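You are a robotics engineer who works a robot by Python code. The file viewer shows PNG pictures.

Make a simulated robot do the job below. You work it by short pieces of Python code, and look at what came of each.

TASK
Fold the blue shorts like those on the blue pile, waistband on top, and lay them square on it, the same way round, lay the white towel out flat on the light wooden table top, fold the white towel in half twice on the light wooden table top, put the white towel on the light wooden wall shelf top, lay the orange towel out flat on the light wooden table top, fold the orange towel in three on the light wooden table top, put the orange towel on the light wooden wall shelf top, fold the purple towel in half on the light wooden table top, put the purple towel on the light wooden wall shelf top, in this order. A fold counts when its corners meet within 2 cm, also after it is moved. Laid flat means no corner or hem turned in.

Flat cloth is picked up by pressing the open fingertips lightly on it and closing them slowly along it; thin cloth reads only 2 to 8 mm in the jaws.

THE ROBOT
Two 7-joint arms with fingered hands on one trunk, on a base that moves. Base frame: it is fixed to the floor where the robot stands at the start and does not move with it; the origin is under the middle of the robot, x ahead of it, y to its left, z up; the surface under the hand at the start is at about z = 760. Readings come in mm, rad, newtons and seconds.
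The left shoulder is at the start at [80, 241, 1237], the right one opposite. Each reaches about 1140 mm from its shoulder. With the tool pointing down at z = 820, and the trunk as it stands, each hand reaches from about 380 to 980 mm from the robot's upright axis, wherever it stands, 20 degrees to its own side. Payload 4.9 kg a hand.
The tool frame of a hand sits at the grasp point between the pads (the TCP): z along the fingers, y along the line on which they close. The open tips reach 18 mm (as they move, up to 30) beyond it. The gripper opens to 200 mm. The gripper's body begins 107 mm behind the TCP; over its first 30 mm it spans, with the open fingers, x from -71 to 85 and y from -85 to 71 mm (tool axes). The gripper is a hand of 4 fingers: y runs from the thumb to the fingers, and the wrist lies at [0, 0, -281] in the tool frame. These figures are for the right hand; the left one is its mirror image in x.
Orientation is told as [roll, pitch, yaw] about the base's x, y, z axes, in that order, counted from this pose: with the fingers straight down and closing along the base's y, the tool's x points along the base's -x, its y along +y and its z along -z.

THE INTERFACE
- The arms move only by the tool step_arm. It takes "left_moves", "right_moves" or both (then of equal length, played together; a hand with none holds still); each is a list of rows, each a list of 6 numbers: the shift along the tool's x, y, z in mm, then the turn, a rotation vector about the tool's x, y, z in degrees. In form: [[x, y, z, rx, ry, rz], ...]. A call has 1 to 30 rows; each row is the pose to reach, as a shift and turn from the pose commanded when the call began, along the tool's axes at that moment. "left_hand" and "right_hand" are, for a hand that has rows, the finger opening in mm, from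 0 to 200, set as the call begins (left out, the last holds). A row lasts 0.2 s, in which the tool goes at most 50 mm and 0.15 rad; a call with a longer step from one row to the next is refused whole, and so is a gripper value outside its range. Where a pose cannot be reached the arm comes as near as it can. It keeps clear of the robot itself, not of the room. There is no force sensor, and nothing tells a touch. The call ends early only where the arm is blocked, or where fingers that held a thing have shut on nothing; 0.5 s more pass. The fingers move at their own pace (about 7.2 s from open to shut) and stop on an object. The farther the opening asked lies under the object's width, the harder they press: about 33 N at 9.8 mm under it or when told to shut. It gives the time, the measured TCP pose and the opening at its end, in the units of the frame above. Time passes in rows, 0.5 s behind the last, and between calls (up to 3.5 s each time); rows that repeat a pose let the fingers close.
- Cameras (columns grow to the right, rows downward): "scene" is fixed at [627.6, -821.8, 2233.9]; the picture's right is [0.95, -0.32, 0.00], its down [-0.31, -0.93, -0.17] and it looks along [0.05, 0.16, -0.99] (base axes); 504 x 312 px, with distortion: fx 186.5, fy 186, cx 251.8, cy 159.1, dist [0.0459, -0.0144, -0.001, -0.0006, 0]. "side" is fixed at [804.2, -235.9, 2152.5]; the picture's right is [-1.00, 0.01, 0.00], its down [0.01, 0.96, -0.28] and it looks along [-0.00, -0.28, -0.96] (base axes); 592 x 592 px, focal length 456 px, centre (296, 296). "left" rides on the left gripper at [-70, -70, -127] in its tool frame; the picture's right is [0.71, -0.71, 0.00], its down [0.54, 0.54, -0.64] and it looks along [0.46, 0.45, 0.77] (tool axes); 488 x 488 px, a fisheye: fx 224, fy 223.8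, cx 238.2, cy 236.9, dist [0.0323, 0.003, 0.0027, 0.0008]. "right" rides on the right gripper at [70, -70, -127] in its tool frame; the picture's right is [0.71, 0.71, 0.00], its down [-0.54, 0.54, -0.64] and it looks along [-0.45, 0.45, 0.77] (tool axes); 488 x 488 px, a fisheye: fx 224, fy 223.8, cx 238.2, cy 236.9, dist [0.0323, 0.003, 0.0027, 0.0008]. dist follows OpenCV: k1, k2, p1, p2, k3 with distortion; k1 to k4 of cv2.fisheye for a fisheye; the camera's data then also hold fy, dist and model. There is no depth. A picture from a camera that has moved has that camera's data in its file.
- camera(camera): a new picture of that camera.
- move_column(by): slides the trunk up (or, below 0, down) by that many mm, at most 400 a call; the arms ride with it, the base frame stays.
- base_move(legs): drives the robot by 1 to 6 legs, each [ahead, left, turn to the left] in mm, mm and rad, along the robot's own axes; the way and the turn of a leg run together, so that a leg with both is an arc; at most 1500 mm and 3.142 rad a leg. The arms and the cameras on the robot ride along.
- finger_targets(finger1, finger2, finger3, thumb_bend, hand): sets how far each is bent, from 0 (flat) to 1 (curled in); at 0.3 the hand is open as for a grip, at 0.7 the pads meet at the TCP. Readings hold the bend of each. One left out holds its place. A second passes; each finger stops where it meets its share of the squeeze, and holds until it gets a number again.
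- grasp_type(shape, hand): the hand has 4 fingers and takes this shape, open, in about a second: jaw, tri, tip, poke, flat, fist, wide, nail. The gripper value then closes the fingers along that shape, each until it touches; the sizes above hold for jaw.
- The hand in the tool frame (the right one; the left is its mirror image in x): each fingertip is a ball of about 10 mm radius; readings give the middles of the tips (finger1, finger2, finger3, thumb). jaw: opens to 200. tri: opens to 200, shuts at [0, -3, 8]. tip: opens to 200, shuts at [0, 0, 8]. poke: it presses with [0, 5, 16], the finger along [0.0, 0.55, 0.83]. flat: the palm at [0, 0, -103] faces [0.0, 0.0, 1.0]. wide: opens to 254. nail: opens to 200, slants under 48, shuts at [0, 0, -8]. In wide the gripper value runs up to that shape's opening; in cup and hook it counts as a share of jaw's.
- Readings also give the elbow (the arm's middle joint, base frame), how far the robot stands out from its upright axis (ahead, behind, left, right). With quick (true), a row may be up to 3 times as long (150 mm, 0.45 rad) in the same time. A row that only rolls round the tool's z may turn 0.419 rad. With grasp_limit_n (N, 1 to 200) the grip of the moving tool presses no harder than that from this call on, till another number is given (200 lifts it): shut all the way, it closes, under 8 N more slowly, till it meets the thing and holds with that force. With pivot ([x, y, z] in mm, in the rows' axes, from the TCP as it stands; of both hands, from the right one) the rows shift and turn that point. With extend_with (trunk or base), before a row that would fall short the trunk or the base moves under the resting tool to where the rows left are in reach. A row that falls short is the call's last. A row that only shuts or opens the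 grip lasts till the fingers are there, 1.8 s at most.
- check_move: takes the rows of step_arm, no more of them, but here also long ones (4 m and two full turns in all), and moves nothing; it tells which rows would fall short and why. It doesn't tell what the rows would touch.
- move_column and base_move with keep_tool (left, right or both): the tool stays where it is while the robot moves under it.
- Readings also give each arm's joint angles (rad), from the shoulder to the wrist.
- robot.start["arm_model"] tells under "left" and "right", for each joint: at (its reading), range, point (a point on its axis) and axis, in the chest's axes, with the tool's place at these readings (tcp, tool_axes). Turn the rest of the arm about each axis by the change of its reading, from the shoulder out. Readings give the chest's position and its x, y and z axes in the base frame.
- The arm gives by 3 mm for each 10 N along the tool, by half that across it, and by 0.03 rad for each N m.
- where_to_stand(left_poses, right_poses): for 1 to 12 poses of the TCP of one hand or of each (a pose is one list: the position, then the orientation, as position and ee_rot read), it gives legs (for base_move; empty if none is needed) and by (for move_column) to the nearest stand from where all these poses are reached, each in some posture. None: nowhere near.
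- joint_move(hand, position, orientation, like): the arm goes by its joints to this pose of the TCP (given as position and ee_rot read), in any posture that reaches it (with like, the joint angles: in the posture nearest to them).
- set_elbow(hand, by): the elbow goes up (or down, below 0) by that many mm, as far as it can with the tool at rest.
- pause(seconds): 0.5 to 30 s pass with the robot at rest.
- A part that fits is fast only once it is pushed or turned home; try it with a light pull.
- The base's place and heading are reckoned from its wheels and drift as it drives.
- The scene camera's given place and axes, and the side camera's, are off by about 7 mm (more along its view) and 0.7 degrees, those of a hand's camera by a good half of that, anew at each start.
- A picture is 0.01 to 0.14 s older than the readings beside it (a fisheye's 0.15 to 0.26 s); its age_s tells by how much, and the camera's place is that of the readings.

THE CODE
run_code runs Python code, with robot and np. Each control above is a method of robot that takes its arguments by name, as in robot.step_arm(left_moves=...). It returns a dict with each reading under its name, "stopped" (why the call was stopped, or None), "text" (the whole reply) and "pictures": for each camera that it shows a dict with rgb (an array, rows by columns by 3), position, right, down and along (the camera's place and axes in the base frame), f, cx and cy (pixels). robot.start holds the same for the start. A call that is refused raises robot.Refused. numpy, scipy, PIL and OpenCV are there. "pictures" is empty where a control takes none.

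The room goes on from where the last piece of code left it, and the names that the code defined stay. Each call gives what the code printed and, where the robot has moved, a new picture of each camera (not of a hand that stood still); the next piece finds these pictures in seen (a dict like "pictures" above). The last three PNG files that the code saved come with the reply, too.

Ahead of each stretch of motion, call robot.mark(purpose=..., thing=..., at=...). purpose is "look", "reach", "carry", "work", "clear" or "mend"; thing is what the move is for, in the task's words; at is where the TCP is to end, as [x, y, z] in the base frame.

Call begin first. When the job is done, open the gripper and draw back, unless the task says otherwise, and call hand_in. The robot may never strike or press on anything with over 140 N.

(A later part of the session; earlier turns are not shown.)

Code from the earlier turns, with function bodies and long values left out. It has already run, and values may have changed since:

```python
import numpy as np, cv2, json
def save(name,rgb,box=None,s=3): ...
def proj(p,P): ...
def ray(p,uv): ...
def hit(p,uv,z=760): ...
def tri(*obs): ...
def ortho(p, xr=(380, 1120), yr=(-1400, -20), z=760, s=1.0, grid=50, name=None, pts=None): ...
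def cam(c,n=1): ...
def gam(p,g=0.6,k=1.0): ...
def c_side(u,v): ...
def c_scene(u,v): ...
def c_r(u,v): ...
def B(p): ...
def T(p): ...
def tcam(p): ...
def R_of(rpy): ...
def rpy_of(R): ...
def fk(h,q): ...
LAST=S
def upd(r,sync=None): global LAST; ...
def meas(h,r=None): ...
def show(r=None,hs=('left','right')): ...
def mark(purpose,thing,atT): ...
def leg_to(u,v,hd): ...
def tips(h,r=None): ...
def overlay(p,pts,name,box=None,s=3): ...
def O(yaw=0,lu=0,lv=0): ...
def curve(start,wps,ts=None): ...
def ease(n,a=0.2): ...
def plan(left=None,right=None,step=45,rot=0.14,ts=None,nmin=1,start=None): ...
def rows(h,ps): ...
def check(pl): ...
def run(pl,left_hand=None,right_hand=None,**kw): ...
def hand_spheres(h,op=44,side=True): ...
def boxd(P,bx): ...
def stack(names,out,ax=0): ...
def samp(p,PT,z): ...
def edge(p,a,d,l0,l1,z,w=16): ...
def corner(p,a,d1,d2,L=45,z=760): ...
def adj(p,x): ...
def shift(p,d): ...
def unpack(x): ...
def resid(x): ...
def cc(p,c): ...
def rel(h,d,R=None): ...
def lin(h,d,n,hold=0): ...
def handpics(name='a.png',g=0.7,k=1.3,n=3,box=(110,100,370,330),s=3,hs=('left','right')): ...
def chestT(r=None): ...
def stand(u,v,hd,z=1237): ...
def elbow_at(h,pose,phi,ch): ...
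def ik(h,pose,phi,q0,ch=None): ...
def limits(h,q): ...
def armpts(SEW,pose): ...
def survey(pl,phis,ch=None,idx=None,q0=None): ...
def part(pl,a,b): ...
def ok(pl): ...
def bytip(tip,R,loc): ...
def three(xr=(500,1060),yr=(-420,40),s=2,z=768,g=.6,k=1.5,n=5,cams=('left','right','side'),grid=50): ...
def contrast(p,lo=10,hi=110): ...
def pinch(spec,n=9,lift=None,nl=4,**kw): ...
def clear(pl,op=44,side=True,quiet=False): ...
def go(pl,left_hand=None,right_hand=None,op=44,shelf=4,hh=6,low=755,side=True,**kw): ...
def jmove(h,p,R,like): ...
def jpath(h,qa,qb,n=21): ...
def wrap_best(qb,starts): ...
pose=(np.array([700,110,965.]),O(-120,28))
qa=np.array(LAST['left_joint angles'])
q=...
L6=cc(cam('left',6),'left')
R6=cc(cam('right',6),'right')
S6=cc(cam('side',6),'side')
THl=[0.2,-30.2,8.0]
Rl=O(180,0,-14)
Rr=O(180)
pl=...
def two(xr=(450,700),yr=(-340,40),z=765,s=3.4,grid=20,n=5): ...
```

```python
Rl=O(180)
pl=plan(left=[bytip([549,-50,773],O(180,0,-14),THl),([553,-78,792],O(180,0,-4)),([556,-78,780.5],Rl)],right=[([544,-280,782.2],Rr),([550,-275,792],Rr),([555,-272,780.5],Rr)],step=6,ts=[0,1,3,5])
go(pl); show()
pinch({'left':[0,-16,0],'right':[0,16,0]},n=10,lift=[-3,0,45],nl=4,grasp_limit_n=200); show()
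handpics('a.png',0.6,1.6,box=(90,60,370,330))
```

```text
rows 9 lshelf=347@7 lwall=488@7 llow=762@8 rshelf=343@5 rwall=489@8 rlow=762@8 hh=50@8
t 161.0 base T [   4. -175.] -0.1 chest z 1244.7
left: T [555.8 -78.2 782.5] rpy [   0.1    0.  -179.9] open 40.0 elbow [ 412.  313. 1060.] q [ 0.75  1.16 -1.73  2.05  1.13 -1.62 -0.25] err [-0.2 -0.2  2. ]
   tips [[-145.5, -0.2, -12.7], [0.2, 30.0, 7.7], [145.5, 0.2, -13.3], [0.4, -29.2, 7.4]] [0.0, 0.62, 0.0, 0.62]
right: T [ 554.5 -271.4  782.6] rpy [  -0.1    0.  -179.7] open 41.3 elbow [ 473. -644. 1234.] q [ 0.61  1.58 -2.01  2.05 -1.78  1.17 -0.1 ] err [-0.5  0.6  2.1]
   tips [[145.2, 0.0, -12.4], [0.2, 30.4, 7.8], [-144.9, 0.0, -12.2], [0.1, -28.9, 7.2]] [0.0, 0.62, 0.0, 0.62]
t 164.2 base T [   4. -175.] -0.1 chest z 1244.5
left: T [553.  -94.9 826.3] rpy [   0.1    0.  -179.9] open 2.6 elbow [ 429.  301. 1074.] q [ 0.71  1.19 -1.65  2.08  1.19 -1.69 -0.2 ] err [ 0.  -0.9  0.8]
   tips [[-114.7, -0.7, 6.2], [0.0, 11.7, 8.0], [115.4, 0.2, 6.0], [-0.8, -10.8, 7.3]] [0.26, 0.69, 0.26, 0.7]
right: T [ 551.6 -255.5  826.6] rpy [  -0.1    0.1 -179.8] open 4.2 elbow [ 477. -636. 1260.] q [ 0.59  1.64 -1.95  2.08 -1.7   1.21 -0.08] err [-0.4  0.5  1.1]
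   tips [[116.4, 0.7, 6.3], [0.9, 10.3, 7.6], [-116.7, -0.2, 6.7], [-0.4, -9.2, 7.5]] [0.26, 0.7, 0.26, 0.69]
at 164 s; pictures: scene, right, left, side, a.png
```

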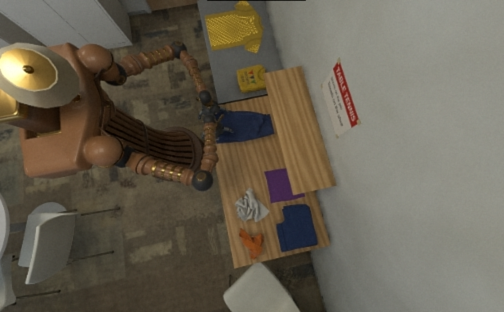

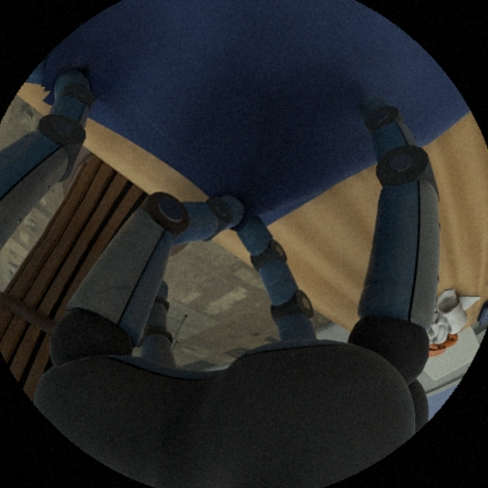

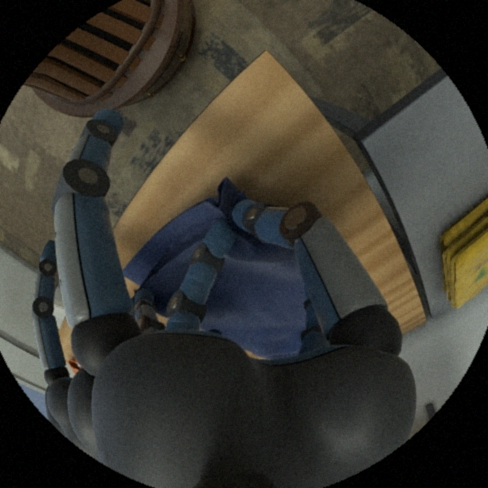

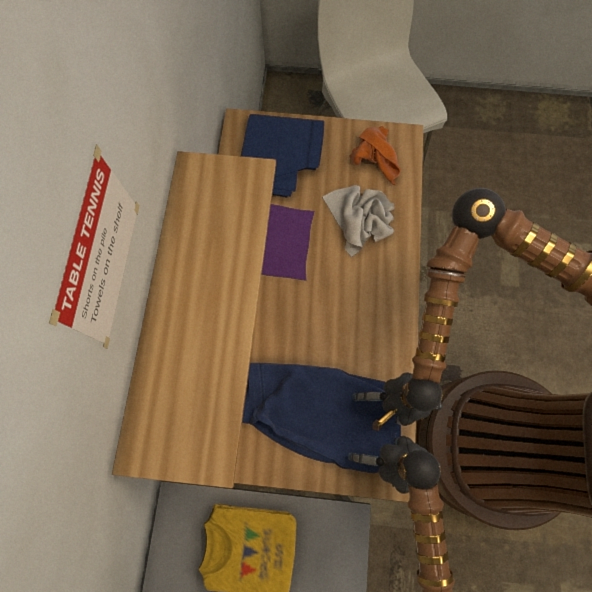

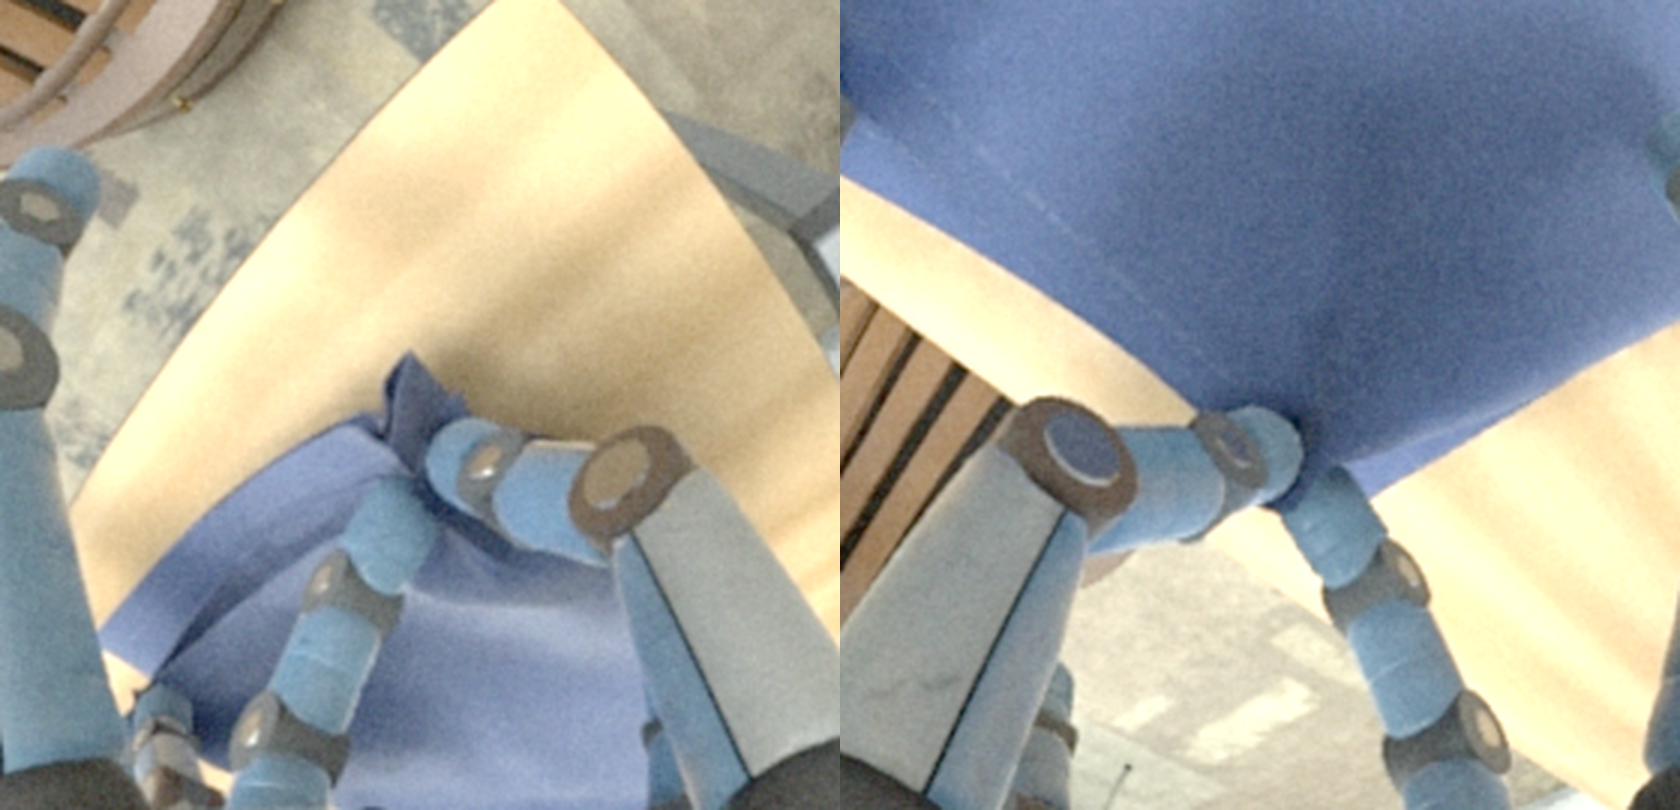

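```python
V=two(xr=(470,760),yr=(-380,20),s=3)
save('c.png',contrast(V['left'])['rgb'],(100,160,280,340),6)
```

```text
at 164 s; pictures: a.png, b.png, c.png
```

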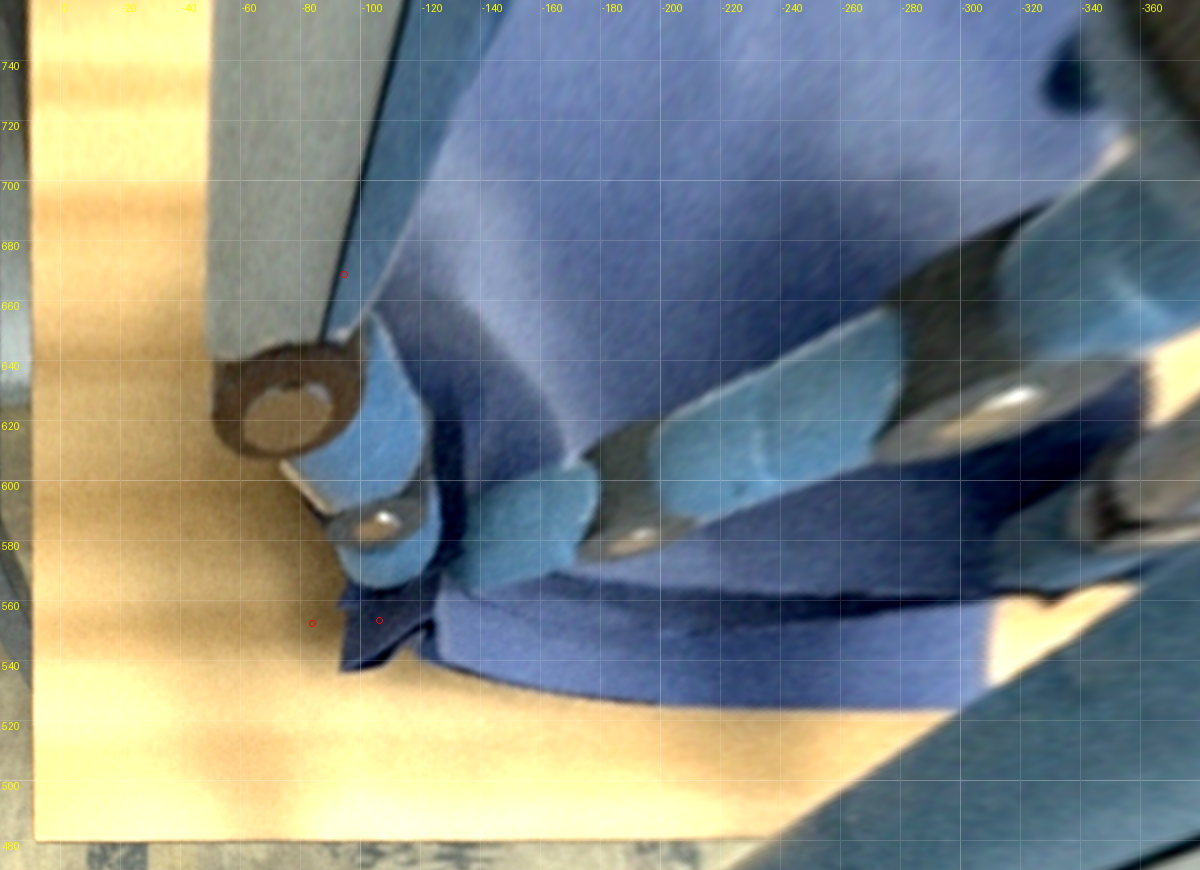

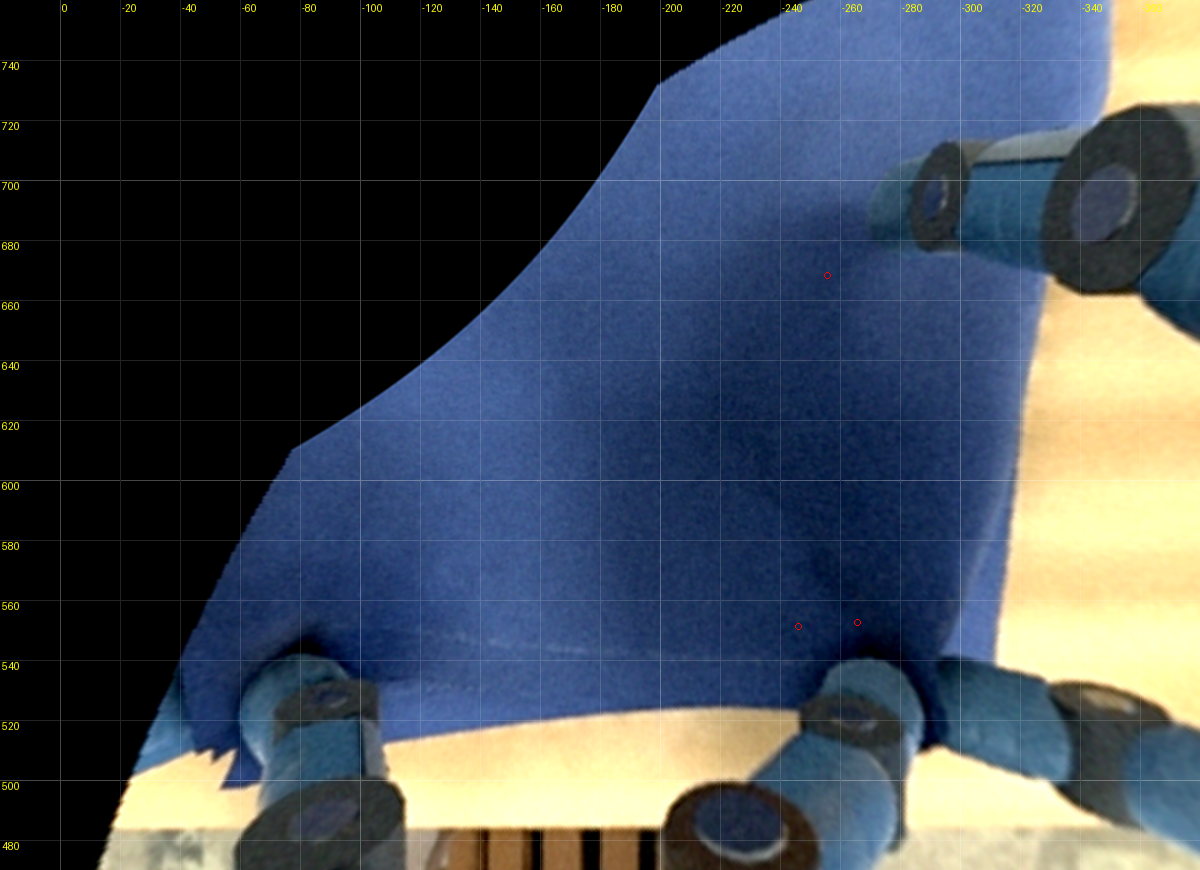

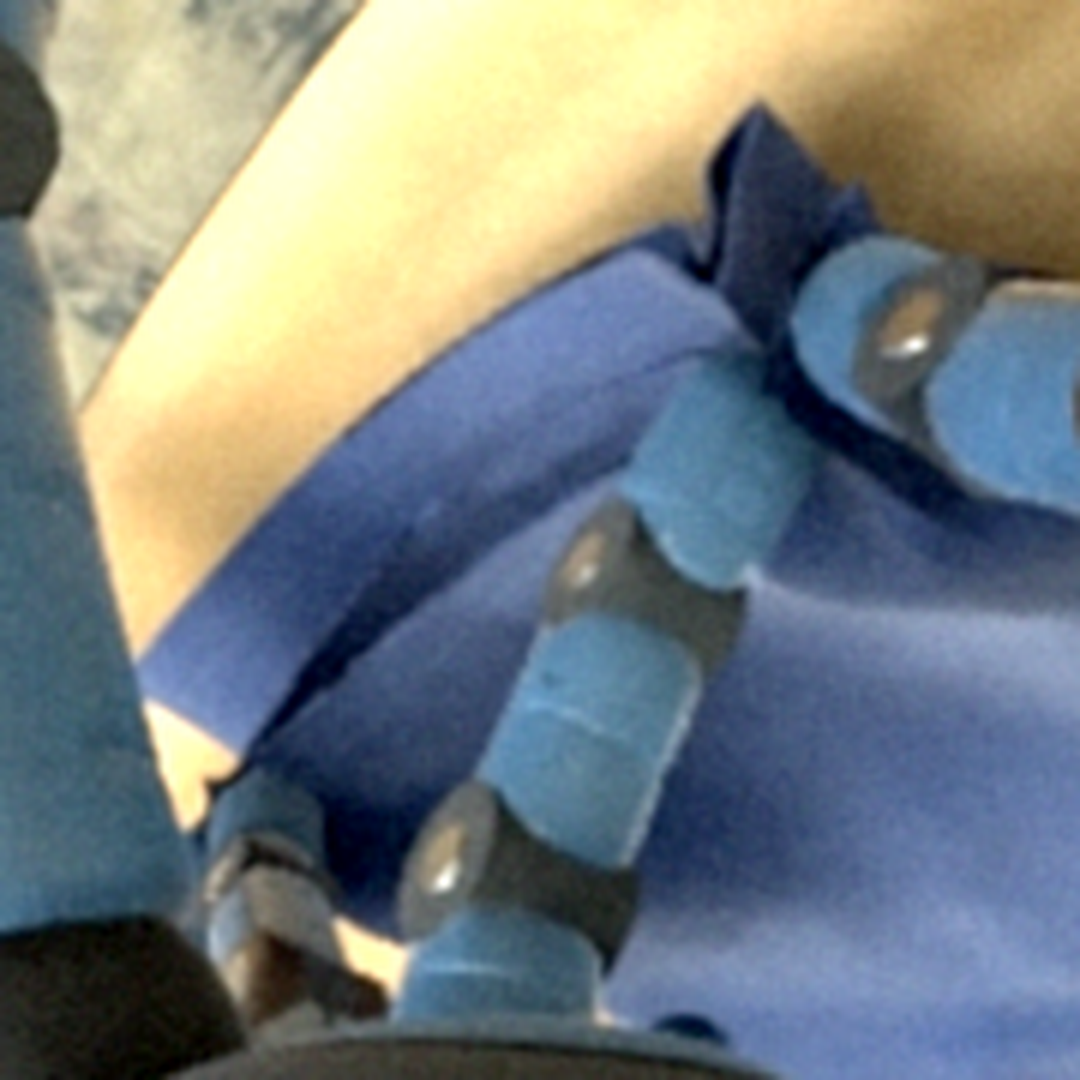

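```python
go(plan(left=[([557,-94,787],O(180))],right=[([553,-256,785],O(180))],step=11))
run({'right':lin('right',[0,-23,0.2],10,1)},right_hand=46); show()
V=two(xr=(470,760),yr=(-380,20),s=3)
```

```text
rows 5 lshelf=338@0 lwall=487@4 llow=769@4 rshelf=330@0 rwall=491@2 rlow=767@4 hh=18@0
t 168.1 base T [   4. -175.] -0.1 chest z 1244.2
left: T [556.6 -94.  787.7] rpy [  0.1   0.  180. ] open 2.6 elbow [ 422.  300. 1059.] q [ 0.72  1.16 -1.71  2.04  1.14 -1.64 -0.23] err [-0.4 -0.   0.7]
   tips [[-114.7, -0.7, 6.2], [0.0, 11.7, 8.0], [115.4, 0.2, 6.0], [-0.8, -10.8, 7.3]] [0.26, 0.69, 0.26, 0.7]
right: T [ 552.9 -278.4  785.8] rpy [  -0.1    0.  -179.8] open 47.0 elbow [ 469. -649. 1238.] q [ 0.62  1.6  -2.02  2.06 -1.77  1.17 -0.1 ] err [-0.1  0.6  0.6]
   tips [[146.1, 0.1, -13.8], [0.4, 33.6, 8.1], [-146.4, -0.3, -13.2], [0.0, -33.1, 7.9]] [0.0, 0.61, 0.0, 0.61]
at 169 s; pictures: scene, right, left, side, a.png, b.png
```

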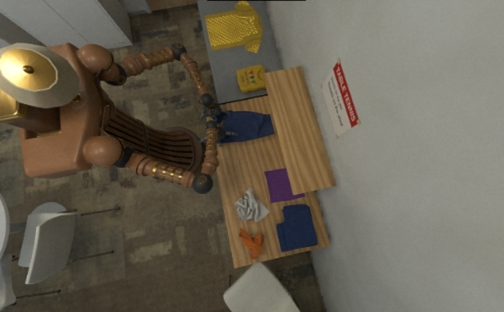

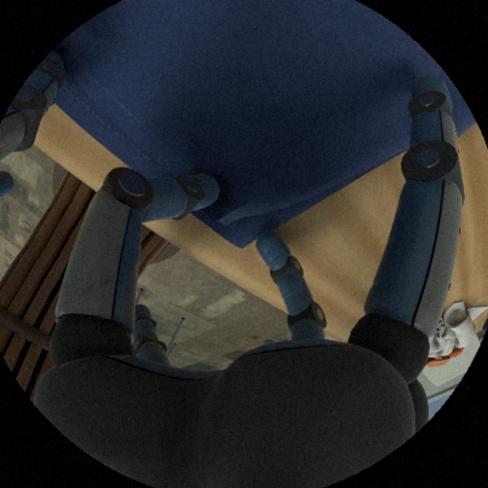

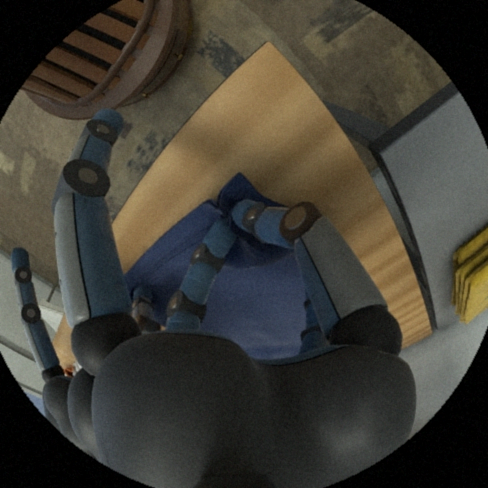

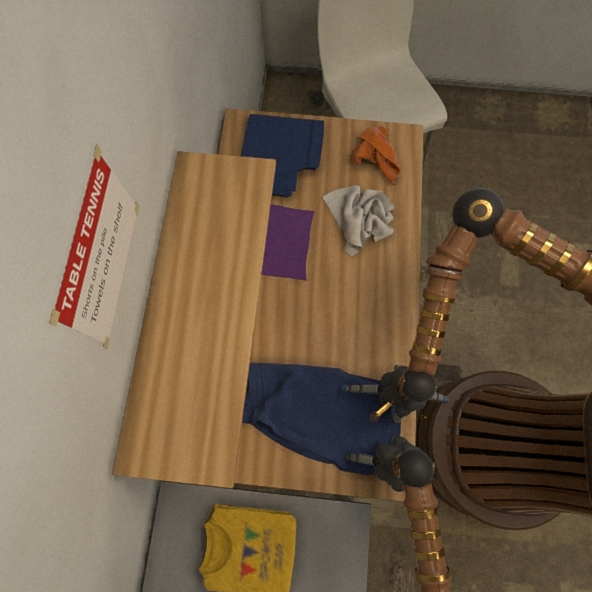

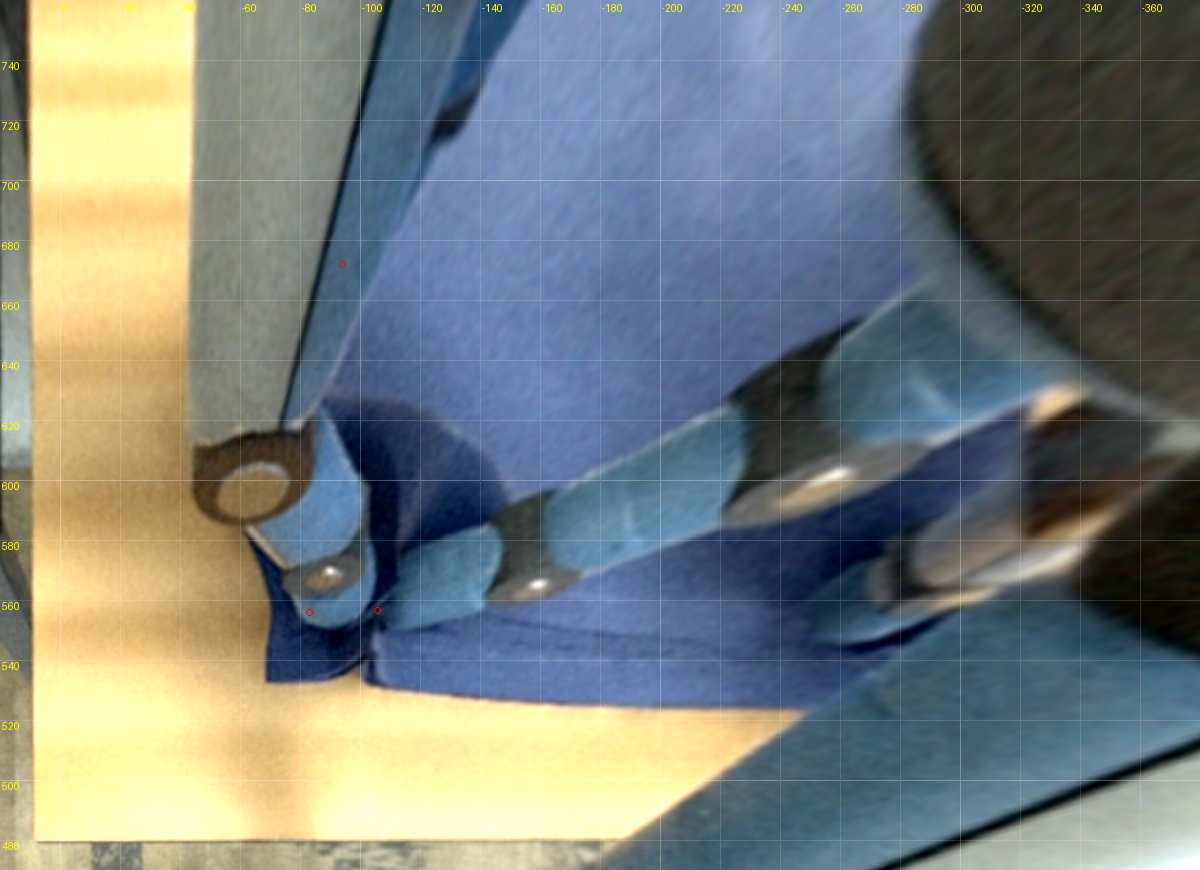

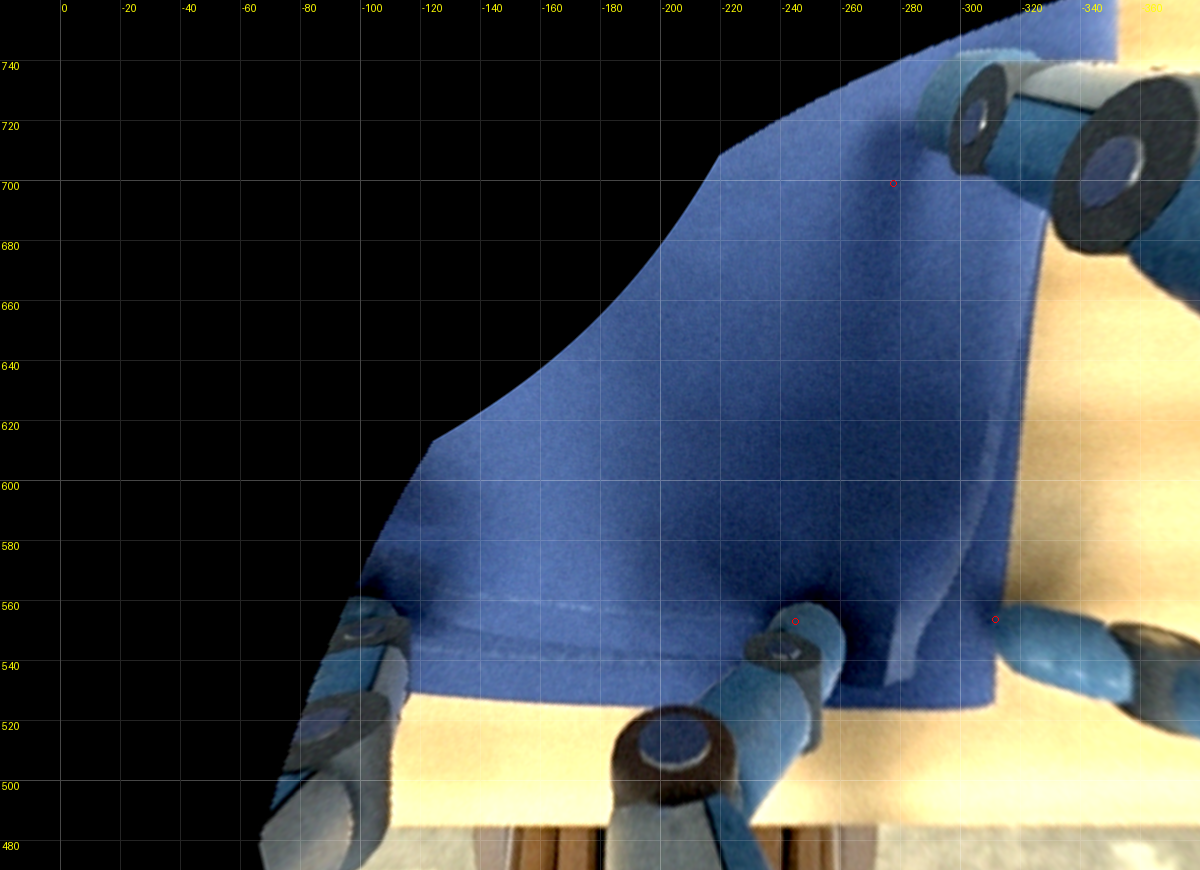

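```python
Rr=O(180)
pl=plan(right=[([551,-300,785],Rr),([551,-314,783.2],Rr),([538,-316,782.6],Rr)],step=7)
go(pl); show(hs=['right'])
go(plan(right=[([541,-305,793],Rr),([546,-287,795],O(180,0,4))],step=8))
V=two(xr=(470,760),yr=(-380,20),s=3)
```

```text
rows 10 rshelf=345@0 rwall=491@0 rlow=765@9 hh=43@0
t 171.5 base T [   4. -175.] -0.1 chest z 1244.2
right: T [ 538.  -315.4  784. ] rpy [  -0.1    0.1 -179.9] open 45.8 elbow [ 449. -681. 1245.] q [ 0.71  1.61 -2.04  2.12 -1.8   1.15 -0.12] err [-0.   0.6  1.4]
   tips [[146.1, 0.1, -13.8], [0.4, 33.6, 8.1], [-146.4, -0.3, -13.2], [0.0, -30.7, 7.5]] [0.0, 0.61, 0.0, 0.61]
rows 6 rshelf=344@5 rwall=498@5 rlow=768@0 hh=55@5
at 173 s; pictures: scene, right, side, a.png, b.png
```

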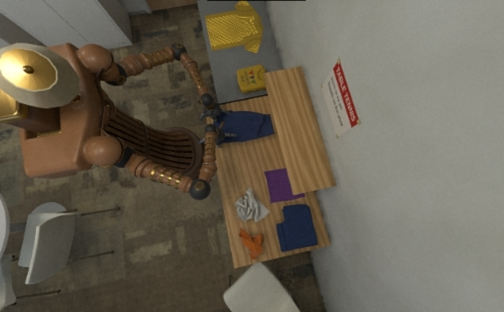

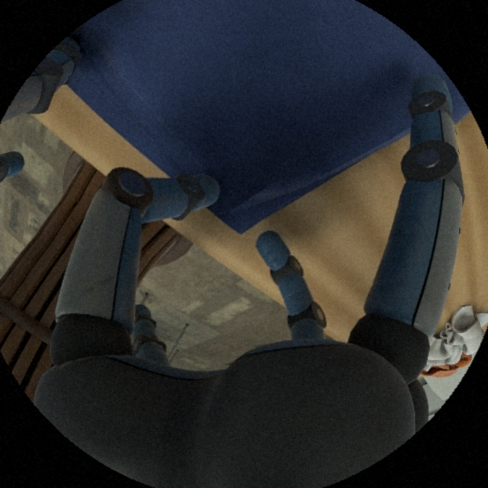

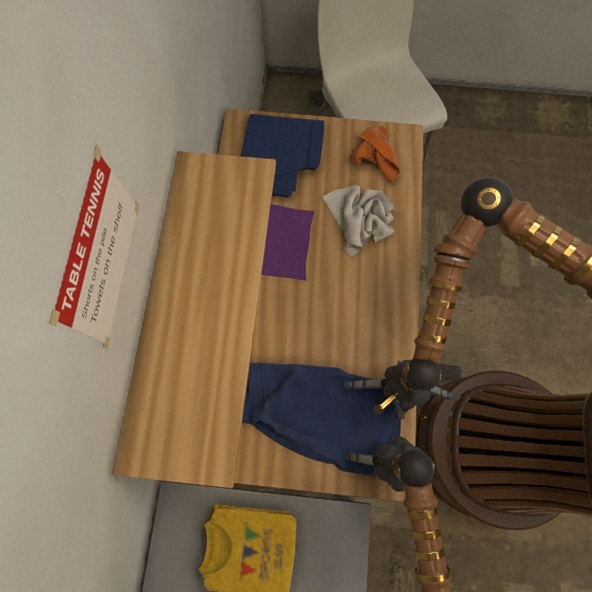

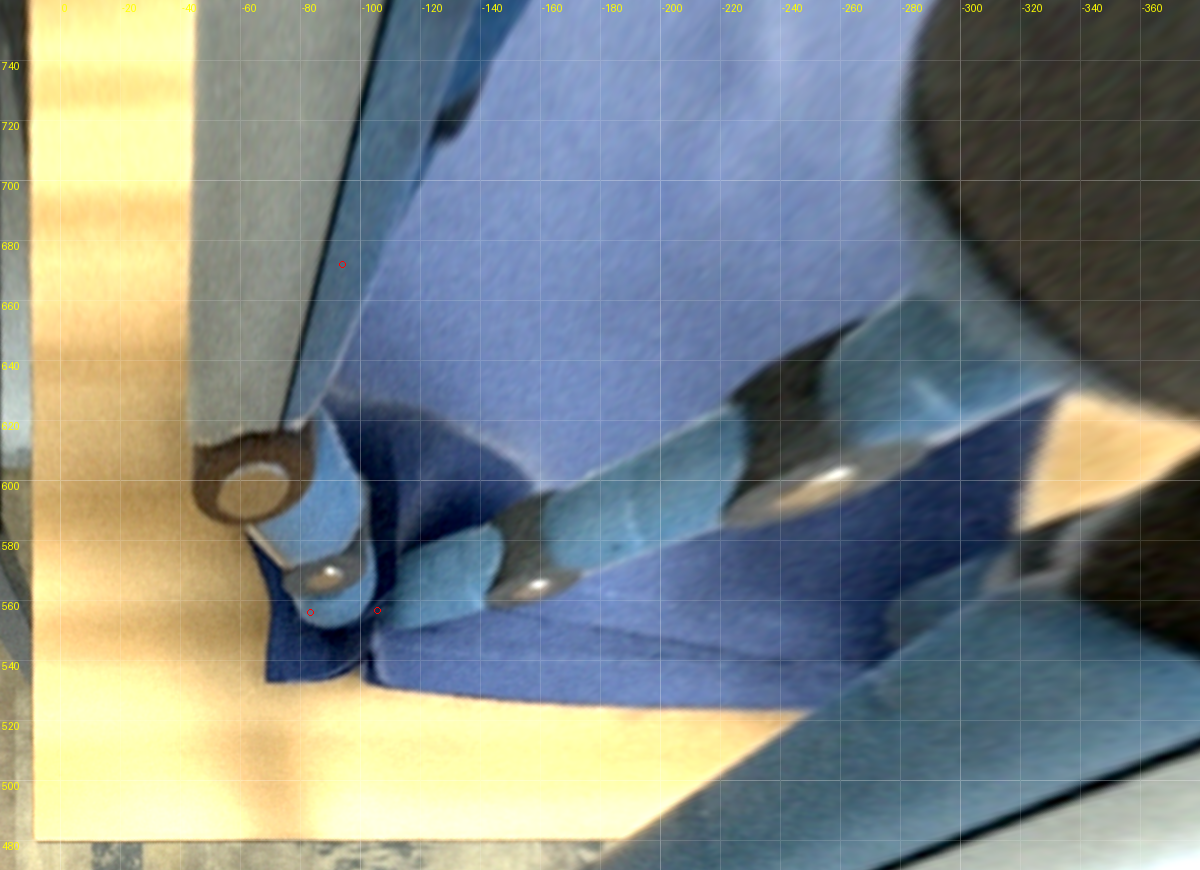

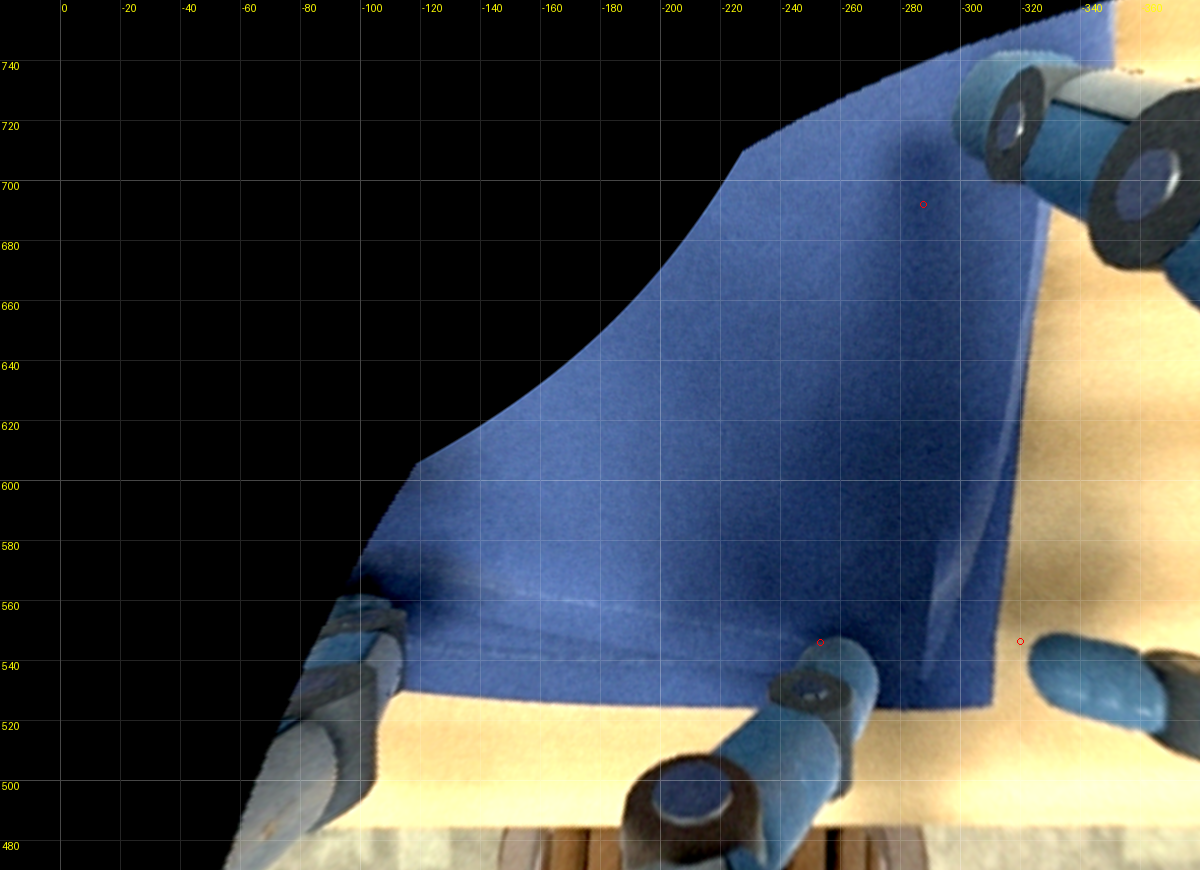

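```python
show()
import inspect
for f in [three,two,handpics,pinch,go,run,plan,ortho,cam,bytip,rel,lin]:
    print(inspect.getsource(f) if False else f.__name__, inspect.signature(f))
three((430,1100),(-500,50),1.2,765,('side','scene','right'))
```

```text
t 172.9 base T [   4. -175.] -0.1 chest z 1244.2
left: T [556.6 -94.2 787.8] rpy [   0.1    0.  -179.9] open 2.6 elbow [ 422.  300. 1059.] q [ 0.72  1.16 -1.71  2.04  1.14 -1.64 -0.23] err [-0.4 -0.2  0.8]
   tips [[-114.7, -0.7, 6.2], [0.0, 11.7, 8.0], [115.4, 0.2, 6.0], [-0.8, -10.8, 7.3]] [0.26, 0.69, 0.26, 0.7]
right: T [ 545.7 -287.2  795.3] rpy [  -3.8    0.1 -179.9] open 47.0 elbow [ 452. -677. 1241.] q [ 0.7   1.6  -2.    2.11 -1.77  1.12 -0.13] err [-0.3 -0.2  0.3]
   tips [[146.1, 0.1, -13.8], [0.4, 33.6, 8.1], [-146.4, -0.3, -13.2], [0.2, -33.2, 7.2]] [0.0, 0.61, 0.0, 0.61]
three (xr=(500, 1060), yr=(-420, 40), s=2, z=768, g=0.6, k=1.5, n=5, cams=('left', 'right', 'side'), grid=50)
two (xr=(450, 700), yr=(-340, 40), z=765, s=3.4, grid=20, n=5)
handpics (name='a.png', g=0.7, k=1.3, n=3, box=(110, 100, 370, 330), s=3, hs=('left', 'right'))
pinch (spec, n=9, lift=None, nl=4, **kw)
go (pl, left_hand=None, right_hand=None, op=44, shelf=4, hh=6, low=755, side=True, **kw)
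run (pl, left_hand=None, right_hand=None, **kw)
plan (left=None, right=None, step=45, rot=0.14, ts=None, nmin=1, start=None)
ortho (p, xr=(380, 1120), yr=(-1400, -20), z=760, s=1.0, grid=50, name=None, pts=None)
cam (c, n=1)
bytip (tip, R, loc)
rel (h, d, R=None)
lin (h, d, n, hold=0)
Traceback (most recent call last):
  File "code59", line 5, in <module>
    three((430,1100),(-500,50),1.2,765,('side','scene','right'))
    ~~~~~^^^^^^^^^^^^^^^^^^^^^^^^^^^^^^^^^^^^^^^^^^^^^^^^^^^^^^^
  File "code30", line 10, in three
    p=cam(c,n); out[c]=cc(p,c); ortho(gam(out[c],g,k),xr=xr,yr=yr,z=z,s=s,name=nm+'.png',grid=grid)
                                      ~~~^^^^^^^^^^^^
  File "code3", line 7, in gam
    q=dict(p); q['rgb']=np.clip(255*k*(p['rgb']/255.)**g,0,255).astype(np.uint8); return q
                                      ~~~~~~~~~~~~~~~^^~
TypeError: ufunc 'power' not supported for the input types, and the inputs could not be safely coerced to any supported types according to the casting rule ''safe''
at 173 s; pictures: none, as the robot has not moved
```

```python
three(xr=(430,1100),yr=(-500,50),s=1.3,z=765,g=0.55,k=1.6,cams=('left','right','side'))
```

```text
at 173 s; pictures: a.png, b.png, c.png
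```

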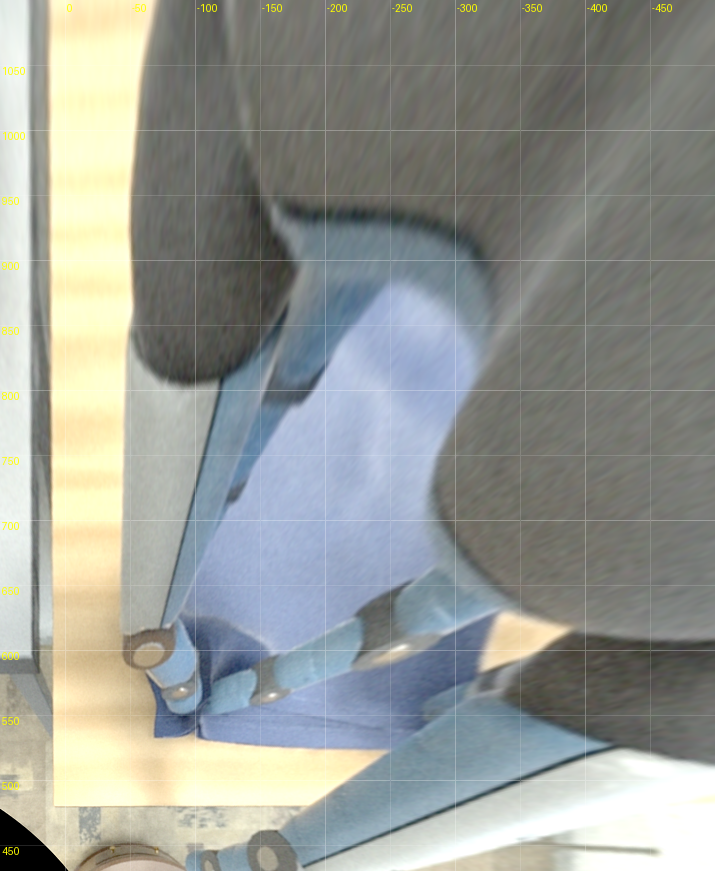

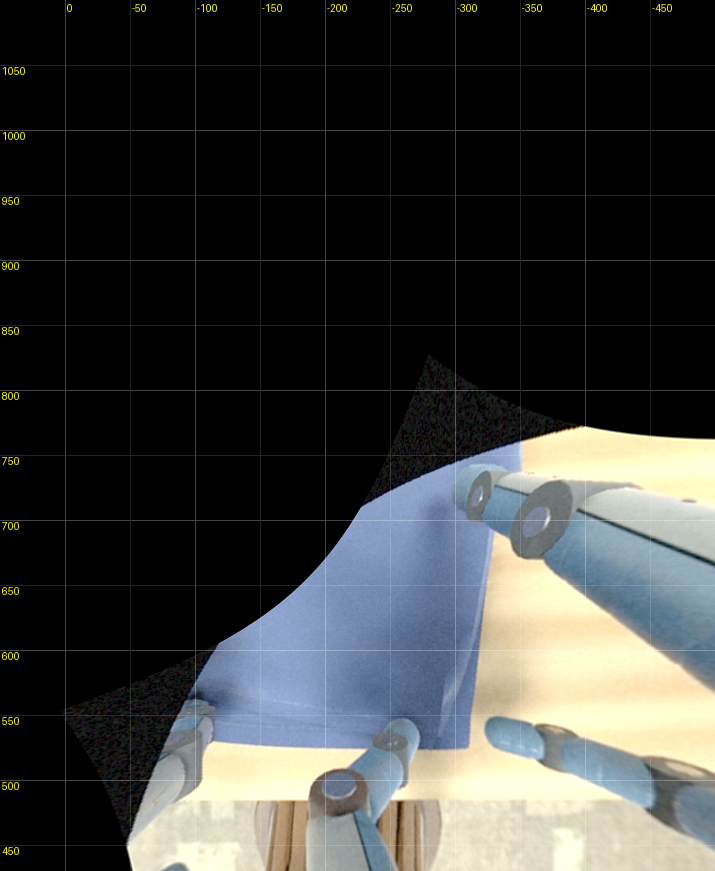

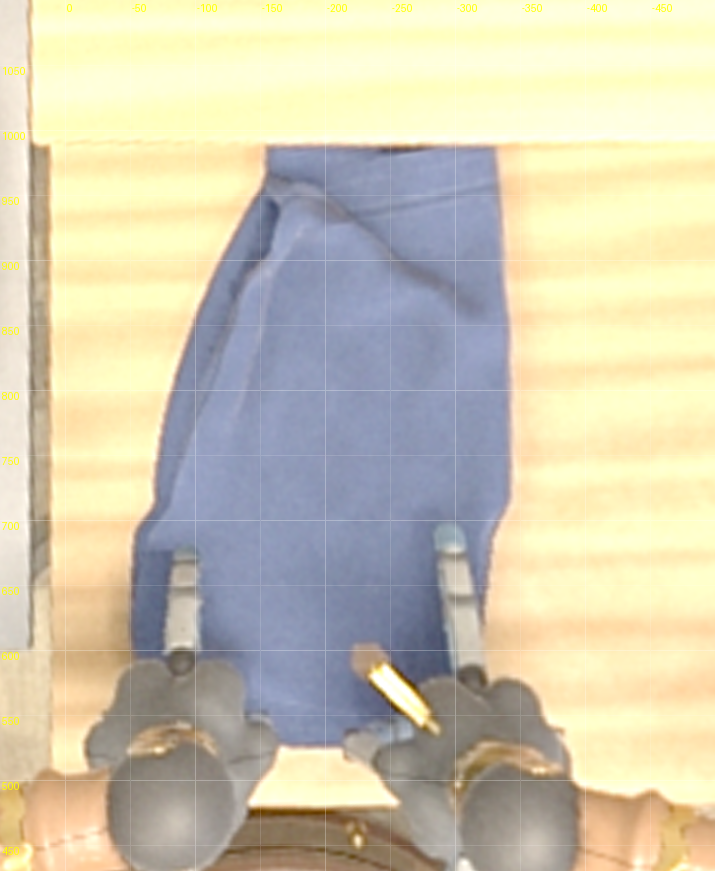

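```python
pr=cam('right',8)
c=cc(pr,'right')
print(proj(c,np.array([540,-295,765.])))
x=gam(pr,0.6,1.8)
u0,v0=[int(a) for a in np.ravel(proj(c,np.array([550,-295,765.])))[:2]]
save('a.png',x['rgb'],(u0-75,v0-75,u0+75,v0+75),6)
pl_=cam('left',8); c2=cc(pl_,'left')
u1,v1=[int(a) for a in np.ravel(proj(c2,np.array([550,-290,765.])))[:2]]
print(u1,v1)
save('b.png',gam(pl_,0.6,1.8)['rgb'],(u1-75,v1-75,u1+75,v1+75),6)
save('c.png',x['rgb'],(0,0,488,488),2)
print(c['position'],c2['position'])
```

```text
[240.28123687 212.9789659 ]
129 297
[ 613.1407779  -229.60371471  924.40199549] [483.8629003  -22.14615093 919.47930577]
at 173 s; pictures: a.png, b.png, c.png
```

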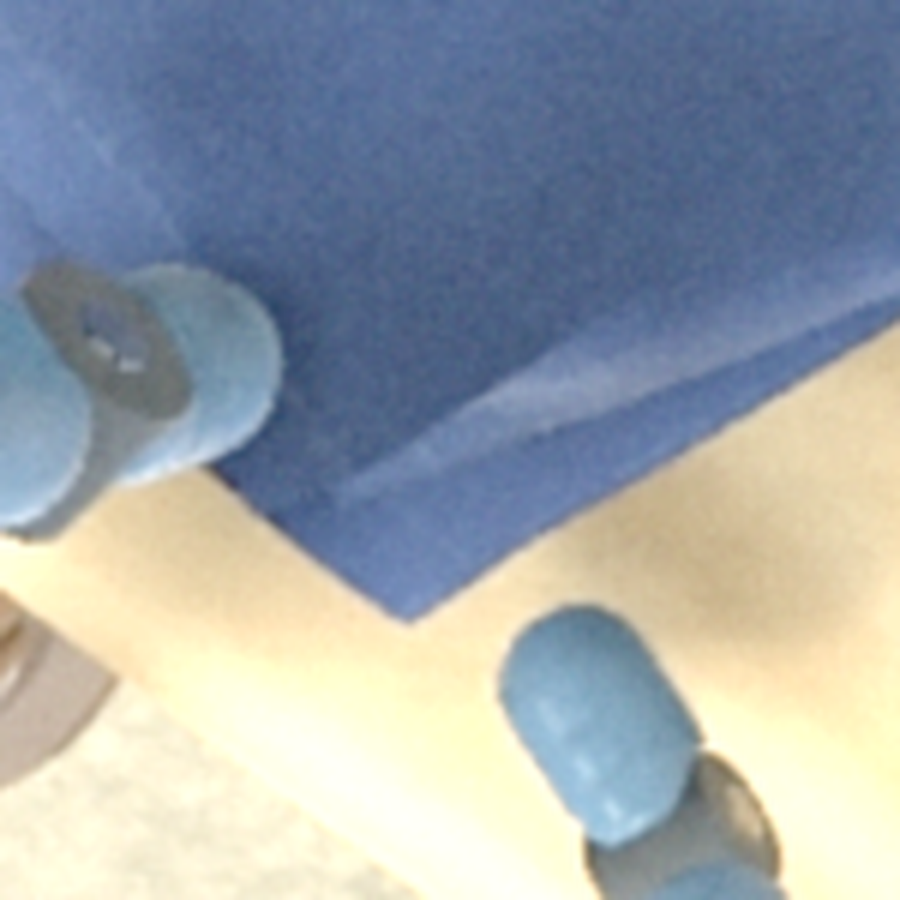

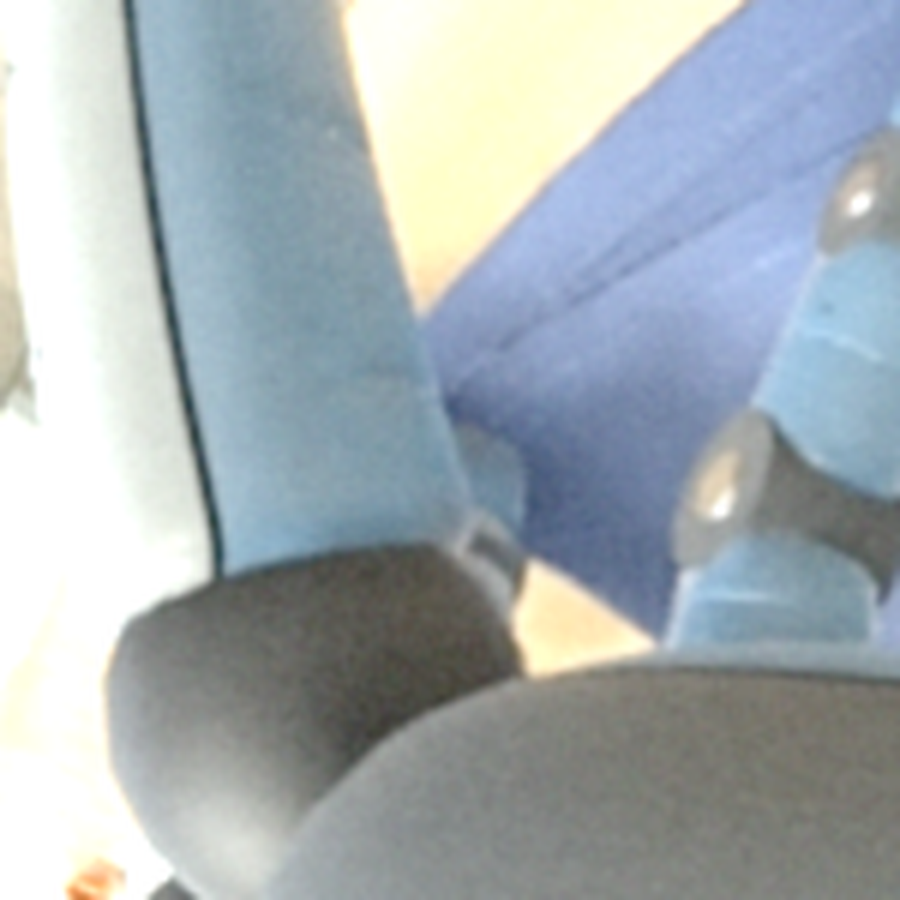

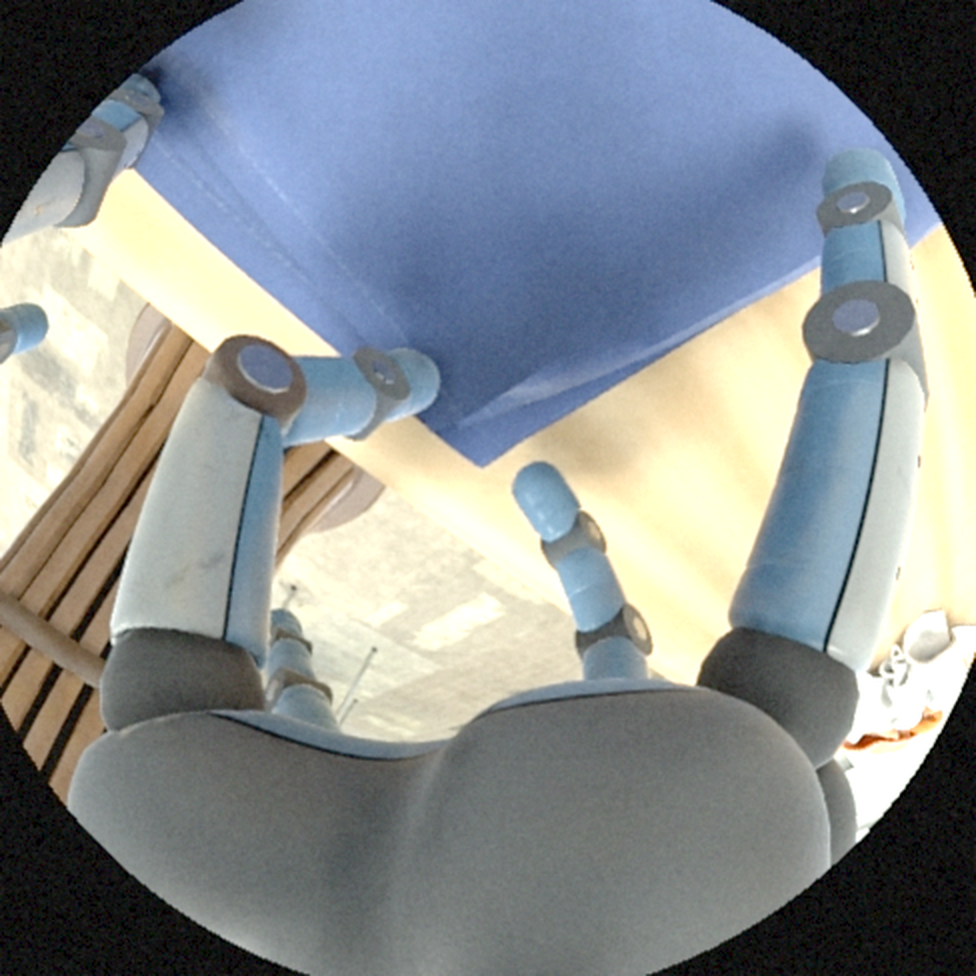

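```python
mark('reach','blue shorts',(552,-290,779))
R=O(180,0,4)
go(plan(right=[((552,-290,786),R),((552,-290,779),R)],step=12),right_hand=46)
show(('right',))
pinch({'right':(0,22,-0.5)},n=11,lift=14,nl=3)
show()
handpics('a.png',g=0.6,k=1.7,hs=('right',),box=(110,90,370,330))
two(xr=(450,700),yr=(-360,0),s=2.6)
```

```text
rows 2 rshelf=342@0 rwall=492@0 rlow=759@1 hh=59@0
Traceback (most recent call last):
  File "code62", line 4, in <module>
    show(('right',))
    ~~~~^^^^^^^^^^^^
  File "code5", line 16, in show
    x,y,a=r['robot x, y, heading']; print('t',r['time'],'base T',T([x,y,0])[:2].round(0),round(np.degrees(a-TH),1),'chest z',r['chest position'][2])
          ~^^^^^^^^^^^^^^^^^^^^^^^
TypeError: tuple indices must be integers or slices, not str
at 174 s; pictures: scene, right, side
```

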